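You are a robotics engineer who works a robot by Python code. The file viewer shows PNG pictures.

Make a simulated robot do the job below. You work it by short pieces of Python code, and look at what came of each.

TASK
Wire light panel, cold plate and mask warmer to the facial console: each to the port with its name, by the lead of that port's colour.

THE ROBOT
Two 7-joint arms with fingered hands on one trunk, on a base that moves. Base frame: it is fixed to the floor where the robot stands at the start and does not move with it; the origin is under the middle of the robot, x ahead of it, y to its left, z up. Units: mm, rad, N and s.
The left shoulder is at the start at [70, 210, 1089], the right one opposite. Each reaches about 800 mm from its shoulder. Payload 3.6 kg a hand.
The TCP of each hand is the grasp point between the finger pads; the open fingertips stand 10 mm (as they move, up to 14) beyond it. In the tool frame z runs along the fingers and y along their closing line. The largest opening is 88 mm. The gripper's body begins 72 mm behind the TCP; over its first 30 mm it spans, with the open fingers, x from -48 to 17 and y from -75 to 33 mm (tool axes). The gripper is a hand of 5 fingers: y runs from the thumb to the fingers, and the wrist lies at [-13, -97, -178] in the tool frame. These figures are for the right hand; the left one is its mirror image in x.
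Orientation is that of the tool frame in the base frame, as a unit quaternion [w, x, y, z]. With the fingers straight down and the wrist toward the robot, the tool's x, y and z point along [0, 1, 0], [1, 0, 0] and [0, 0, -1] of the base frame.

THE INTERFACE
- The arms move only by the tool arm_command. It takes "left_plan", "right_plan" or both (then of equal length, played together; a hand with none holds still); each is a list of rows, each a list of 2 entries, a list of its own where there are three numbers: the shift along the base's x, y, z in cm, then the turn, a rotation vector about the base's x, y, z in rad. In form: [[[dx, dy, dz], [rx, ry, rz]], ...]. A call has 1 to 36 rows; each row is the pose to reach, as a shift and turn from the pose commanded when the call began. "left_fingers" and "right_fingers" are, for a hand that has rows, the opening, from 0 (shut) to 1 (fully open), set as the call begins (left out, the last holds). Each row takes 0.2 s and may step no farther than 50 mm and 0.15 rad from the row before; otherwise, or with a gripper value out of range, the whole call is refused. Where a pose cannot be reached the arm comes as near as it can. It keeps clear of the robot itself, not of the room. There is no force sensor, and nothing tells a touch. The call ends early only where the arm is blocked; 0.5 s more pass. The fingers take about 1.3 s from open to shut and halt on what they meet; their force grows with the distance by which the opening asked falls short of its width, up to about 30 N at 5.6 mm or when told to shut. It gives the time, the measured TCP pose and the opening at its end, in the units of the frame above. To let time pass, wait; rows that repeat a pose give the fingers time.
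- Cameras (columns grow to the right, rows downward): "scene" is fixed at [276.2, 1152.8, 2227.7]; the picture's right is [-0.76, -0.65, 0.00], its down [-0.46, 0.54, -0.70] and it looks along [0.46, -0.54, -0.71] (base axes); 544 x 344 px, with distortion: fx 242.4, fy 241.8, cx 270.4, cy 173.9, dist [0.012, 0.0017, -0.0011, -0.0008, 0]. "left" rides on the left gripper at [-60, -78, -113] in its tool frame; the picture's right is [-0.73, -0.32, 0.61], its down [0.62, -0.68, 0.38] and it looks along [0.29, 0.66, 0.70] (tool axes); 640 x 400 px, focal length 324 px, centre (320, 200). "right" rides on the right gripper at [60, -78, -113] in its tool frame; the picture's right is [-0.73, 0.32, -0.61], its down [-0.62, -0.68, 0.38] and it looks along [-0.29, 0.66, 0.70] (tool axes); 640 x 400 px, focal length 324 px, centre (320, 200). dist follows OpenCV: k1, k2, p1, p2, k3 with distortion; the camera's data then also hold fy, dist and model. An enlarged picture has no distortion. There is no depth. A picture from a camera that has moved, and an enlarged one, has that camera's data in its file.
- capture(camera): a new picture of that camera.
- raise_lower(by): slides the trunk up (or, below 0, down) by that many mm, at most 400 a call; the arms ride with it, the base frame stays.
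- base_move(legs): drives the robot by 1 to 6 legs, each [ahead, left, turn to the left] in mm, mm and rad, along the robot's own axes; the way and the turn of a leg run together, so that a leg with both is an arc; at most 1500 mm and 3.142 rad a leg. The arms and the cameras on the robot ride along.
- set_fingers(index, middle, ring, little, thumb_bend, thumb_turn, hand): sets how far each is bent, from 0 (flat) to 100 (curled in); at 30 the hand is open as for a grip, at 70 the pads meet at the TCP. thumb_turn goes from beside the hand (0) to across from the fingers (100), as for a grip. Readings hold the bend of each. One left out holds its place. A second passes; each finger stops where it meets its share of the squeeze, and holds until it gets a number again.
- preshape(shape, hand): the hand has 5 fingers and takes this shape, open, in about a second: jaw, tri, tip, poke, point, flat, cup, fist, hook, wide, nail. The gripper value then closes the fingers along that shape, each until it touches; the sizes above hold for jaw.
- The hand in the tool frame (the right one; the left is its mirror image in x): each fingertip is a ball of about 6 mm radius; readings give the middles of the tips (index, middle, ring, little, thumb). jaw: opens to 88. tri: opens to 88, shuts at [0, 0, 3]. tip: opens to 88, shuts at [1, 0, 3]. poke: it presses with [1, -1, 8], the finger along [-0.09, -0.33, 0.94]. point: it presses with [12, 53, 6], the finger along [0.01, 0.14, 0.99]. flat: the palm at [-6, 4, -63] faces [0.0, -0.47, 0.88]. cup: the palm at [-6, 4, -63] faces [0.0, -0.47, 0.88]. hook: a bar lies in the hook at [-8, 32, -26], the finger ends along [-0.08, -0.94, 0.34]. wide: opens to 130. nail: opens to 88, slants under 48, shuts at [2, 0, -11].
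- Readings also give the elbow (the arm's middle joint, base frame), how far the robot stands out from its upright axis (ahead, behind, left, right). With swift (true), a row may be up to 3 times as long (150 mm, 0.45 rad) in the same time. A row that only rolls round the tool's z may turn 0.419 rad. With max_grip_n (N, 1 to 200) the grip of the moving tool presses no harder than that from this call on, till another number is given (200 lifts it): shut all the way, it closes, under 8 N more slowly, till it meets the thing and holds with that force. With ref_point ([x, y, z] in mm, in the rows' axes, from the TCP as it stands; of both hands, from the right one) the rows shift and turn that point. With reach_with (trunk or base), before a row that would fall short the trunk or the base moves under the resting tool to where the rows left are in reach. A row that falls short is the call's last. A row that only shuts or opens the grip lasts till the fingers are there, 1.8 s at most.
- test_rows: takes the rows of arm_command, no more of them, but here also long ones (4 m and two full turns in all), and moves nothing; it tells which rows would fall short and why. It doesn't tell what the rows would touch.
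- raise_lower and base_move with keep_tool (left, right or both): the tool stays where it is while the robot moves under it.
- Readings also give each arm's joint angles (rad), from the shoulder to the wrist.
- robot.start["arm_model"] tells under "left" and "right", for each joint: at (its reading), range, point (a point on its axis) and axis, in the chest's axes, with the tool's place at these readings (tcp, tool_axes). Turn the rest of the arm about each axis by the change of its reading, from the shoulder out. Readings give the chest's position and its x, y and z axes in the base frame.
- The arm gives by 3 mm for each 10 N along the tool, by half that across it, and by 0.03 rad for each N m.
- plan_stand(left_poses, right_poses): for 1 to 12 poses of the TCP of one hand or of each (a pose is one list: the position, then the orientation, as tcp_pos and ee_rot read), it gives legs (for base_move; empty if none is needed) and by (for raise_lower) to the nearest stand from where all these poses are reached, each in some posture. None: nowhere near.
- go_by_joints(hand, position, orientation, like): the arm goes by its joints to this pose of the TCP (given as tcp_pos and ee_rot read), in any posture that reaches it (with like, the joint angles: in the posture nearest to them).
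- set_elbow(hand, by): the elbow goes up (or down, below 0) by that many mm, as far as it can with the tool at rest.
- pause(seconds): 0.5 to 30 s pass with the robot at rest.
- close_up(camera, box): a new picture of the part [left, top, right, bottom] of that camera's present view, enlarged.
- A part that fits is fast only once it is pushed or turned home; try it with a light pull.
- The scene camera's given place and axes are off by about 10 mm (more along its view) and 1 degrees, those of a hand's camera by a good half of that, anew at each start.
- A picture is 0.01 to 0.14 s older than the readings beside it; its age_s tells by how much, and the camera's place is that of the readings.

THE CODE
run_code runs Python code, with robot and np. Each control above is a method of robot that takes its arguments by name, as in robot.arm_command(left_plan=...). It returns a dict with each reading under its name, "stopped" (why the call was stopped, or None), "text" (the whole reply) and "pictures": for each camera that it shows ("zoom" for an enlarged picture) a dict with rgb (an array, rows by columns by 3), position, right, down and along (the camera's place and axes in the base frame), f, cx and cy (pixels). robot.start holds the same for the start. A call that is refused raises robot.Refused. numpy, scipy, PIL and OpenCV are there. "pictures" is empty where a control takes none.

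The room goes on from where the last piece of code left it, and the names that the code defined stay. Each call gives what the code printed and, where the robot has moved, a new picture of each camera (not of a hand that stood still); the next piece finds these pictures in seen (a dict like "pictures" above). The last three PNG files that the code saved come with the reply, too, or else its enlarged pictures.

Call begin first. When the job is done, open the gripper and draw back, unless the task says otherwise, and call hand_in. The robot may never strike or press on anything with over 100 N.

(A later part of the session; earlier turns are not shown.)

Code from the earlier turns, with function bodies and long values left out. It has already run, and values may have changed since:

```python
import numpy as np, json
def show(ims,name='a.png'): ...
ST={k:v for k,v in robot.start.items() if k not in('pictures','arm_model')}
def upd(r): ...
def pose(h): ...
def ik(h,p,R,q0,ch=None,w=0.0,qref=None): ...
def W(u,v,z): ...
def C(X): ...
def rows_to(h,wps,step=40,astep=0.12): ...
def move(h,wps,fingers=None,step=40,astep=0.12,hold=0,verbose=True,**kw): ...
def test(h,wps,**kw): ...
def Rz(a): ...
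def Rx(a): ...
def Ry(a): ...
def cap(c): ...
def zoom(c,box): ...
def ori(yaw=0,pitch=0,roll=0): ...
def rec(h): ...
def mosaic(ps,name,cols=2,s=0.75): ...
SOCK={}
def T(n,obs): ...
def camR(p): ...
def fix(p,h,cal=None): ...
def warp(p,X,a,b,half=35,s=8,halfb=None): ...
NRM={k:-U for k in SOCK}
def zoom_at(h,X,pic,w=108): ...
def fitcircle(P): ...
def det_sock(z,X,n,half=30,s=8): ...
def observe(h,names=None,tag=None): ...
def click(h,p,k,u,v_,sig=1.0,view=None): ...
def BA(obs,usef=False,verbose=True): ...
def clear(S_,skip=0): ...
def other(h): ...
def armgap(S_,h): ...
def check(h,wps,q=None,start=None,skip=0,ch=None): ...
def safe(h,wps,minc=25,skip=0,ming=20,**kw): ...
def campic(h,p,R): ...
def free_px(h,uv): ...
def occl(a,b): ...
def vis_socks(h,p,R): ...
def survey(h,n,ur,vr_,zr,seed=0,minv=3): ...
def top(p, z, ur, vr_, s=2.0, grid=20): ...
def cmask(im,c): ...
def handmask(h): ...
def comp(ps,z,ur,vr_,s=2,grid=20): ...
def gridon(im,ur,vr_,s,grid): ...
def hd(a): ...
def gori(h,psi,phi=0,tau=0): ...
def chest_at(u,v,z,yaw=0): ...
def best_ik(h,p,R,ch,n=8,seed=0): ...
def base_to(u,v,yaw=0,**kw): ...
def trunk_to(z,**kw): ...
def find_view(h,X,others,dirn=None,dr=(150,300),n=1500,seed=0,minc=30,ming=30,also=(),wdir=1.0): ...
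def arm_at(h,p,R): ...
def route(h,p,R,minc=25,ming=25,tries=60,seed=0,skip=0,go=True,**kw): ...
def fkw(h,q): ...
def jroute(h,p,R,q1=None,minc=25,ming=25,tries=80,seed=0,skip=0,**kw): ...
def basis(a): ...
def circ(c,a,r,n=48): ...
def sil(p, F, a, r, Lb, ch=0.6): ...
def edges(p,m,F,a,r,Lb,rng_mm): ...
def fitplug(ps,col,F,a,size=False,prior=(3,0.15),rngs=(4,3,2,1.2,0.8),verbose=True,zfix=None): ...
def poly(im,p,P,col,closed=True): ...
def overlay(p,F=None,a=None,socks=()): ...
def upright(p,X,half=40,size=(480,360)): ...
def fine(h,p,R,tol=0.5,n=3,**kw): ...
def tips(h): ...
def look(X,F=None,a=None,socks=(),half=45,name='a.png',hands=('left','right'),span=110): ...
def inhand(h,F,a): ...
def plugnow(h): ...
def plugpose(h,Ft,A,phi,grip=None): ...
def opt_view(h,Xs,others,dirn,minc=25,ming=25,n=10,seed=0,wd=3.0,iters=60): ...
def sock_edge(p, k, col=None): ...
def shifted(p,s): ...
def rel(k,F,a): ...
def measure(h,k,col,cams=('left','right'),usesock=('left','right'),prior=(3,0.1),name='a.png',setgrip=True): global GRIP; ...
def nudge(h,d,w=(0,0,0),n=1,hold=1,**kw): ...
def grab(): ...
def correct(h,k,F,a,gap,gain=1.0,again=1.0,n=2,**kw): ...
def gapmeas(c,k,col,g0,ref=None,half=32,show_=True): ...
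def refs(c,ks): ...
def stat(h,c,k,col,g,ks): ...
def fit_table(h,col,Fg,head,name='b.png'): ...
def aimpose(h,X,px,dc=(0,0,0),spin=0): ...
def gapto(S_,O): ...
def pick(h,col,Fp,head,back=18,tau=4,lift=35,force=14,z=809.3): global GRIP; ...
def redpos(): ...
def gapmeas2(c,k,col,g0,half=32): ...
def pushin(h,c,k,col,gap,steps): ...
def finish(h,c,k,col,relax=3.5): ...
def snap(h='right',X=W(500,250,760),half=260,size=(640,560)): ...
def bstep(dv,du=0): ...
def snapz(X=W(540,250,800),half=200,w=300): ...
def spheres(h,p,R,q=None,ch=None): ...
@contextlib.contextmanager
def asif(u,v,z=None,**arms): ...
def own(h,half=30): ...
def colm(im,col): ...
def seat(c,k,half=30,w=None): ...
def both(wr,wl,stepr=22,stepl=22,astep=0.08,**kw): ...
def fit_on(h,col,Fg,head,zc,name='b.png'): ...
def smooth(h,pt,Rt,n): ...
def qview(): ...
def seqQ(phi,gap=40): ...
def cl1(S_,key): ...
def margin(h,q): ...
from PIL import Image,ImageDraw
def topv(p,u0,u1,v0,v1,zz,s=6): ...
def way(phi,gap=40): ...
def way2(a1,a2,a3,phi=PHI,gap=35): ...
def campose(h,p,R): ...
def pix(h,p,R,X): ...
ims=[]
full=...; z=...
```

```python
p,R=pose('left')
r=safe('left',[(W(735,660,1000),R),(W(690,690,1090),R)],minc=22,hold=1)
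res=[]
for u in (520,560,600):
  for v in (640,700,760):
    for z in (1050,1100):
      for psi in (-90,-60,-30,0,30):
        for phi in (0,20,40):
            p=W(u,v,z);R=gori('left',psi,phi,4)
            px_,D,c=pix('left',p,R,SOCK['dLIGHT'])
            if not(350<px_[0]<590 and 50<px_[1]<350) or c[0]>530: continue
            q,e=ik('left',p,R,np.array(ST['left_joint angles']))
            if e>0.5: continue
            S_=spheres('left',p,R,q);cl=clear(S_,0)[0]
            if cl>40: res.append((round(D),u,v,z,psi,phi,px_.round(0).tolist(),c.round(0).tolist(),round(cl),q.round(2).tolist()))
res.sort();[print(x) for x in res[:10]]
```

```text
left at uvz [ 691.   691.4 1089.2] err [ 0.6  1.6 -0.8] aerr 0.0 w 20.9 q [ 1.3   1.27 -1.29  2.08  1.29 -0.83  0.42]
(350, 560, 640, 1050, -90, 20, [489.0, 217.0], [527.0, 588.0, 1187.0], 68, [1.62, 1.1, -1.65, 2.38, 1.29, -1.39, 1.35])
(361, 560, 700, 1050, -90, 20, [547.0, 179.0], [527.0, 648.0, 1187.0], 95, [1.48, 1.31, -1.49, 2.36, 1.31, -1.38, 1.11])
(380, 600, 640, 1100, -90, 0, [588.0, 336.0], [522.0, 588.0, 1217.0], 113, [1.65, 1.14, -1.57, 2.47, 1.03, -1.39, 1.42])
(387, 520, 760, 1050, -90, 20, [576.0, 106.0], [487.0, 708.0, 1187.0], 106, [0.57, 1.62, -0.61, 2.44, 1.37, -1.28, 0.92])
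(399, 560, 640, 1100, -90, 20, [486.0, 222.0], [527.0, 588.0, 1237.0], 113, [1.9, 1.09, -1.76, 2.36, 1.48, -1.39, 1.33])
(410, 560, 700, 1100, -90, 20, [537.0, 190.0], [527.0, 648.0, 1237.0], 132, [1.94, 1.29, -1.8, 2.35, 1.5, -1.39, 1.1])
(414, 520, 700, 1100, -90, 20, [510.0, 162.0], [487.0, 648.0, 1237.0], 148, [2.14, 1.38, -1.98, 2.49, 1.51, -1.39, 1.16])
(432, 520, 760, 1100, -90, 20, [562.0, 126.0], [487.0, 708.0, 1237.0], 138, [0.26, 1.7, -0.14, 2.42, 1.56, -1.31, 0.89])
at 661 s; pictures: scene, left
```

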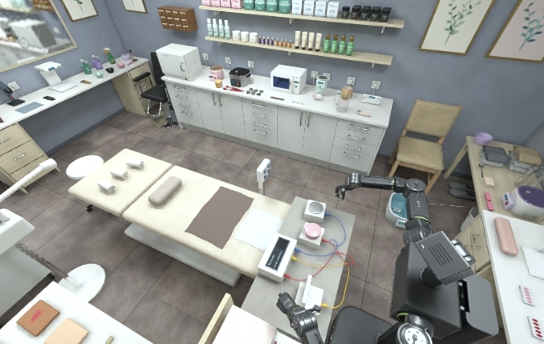

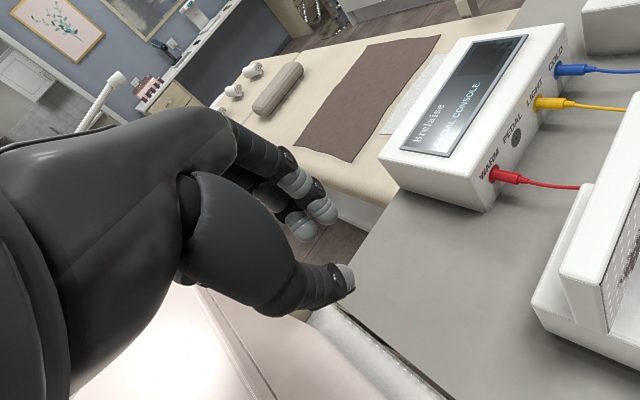

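```python
r=route('left',W(560,700,1060),gori('left',-90,17,4),minc=40,ming=40)
full=fix(cap('left'),'left');z_=zoom_at('left',SOCK['dLIGHT']+NRM['dLIGHT']*12,full,110);show(z_['rgb'],'a.png')
```

```text
route 0 (99.8, 'lpanel', 0) 496
left at uvz [ 559.2  701.4 1060.6] err [-1.2  1.2  0.6] aerr 0.003 w 20.9 q [ 1.42  1.33 -1.4   2.41  1.28 -1.4   1.13]
at 663 s; pictures: scene, left, a.png
```

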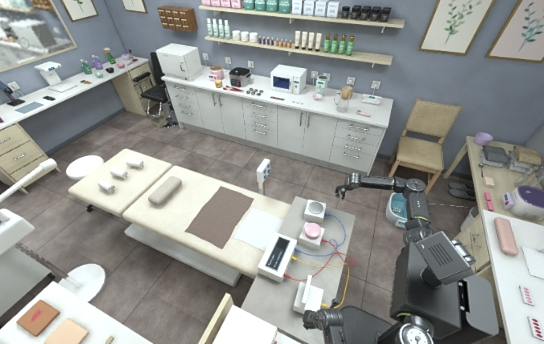

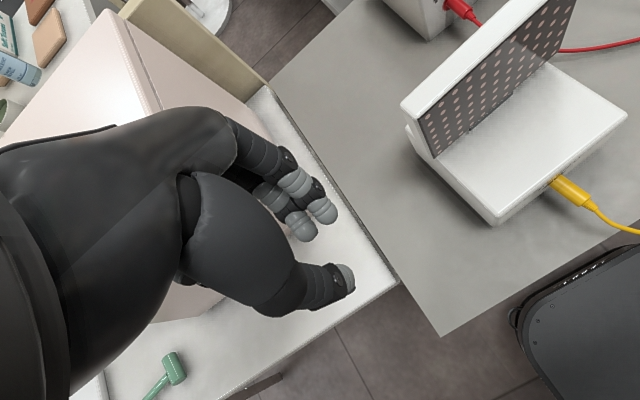

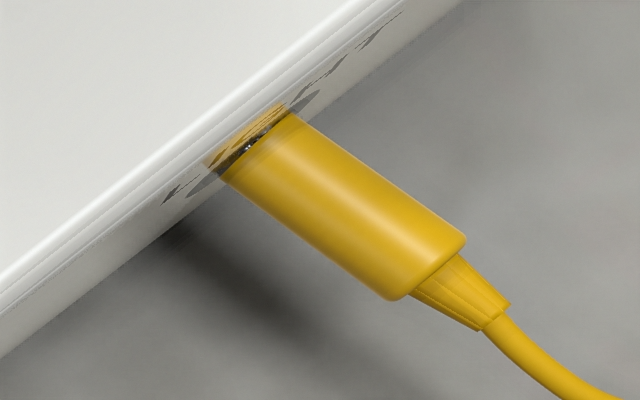

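```python
import cv2
im=np.asarray(z_['rgb']).astype(np.uint8)
crop=cv2.resize(im[70:230,160:360],None,fx=4,fy=4,interpolation=cv2.INTER_CUBIC)
Image.fromarray(crop).save('b.png')
print(z_['f'],np.linalg.norm(SOCK['dLIGHT']-np.array(z_['position'])),C(np.array(z_['position'])),C(SOCK['dLIGHT']),C(NRM['dLIGHT']))
d=np.array(z_['position'])-SOCK['dLIGHT'];print('angle off the face',np.degrees(np.arcsin(d@NRM['dLIGHT']/np.linalg.norm(d))))
show(seat('left','dLIGHT'),'a.png')
```

```text
1878.7999968477268 373.0634509887696 [ 513.94   655.09  1195.707] [549.471 549.46  839.679] [-0.996 -0.087  0.   ]
angle off the face 4.0255515997495
left dLIGHT shift [-0.8 -0.3  0. ] 0.86
at 663 s; pictures: b.png, a.png
```

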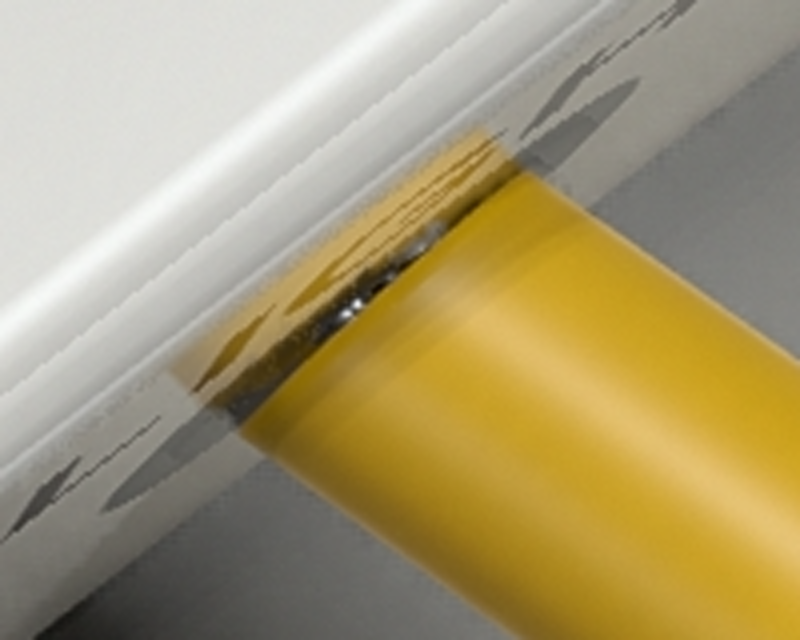

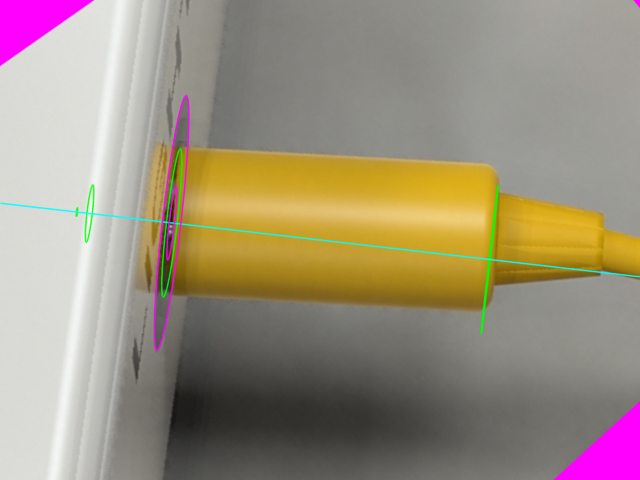

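```python
a0=seat('left','dLIGHT')
p,R=pose('right')
r=safe('right',[(W(540,-40,1060),R)],minc=40,hold=3,fingers=1.0)
nudge('left',[0,0,0],hold=6,left_fingers=1.0)
upd(robot.pause(seconds=20))
a1=seat('left','dLIGHT');mosaic([a0,a1],'a.png',s=1)
z=robot.close_up(camera='scene',box=[240,185,380,335])['pictures']['zoom'];show(z['rgb'],'b.png')
print(ST['left_width'],ST['right_width'],C(pose('left')[0]),C(pose('right')[0]))
```

```text
left dLIGHT shift [-0.8 -0.3  0. ] 0.86
right at uvz [ 542.6  -40.3 1059.3] err [ 2.6  0.4 -0.7] aerr 0.0 w 87.5 q [ 1.91  1.84 -1.84  2.    1.26 -1.37  0.9 ]
left dLIGHT shift [-0.9 -0.3 -0. ] 0.82
79.6 87.5 [ 559.328  701.503 1060.7  ] [ 542.289  -40.338 1059.6  ]
at 691 s; pictures: scene, right, left, a.png, b.png
```

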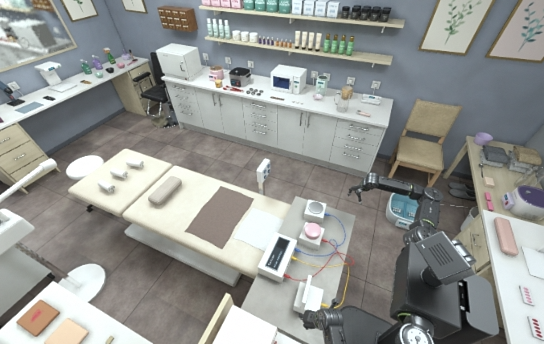

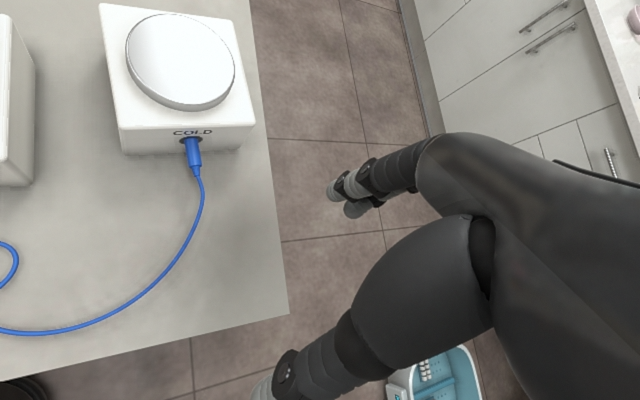

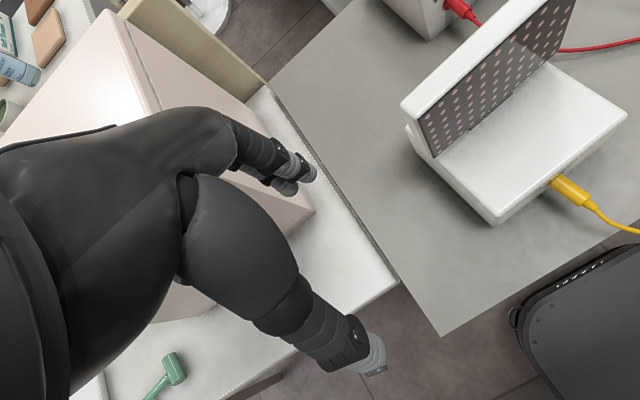

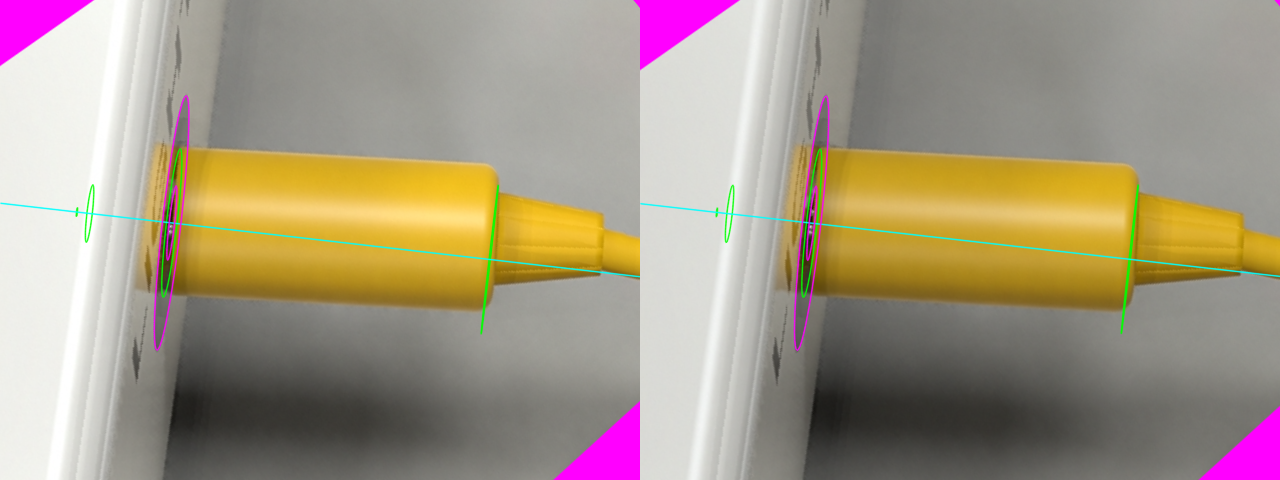

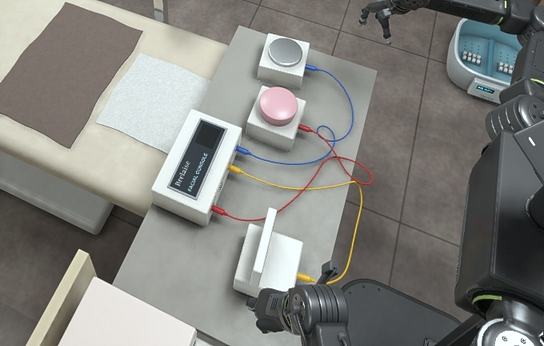

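Request:
hand_in()

```text
Handed in.
```

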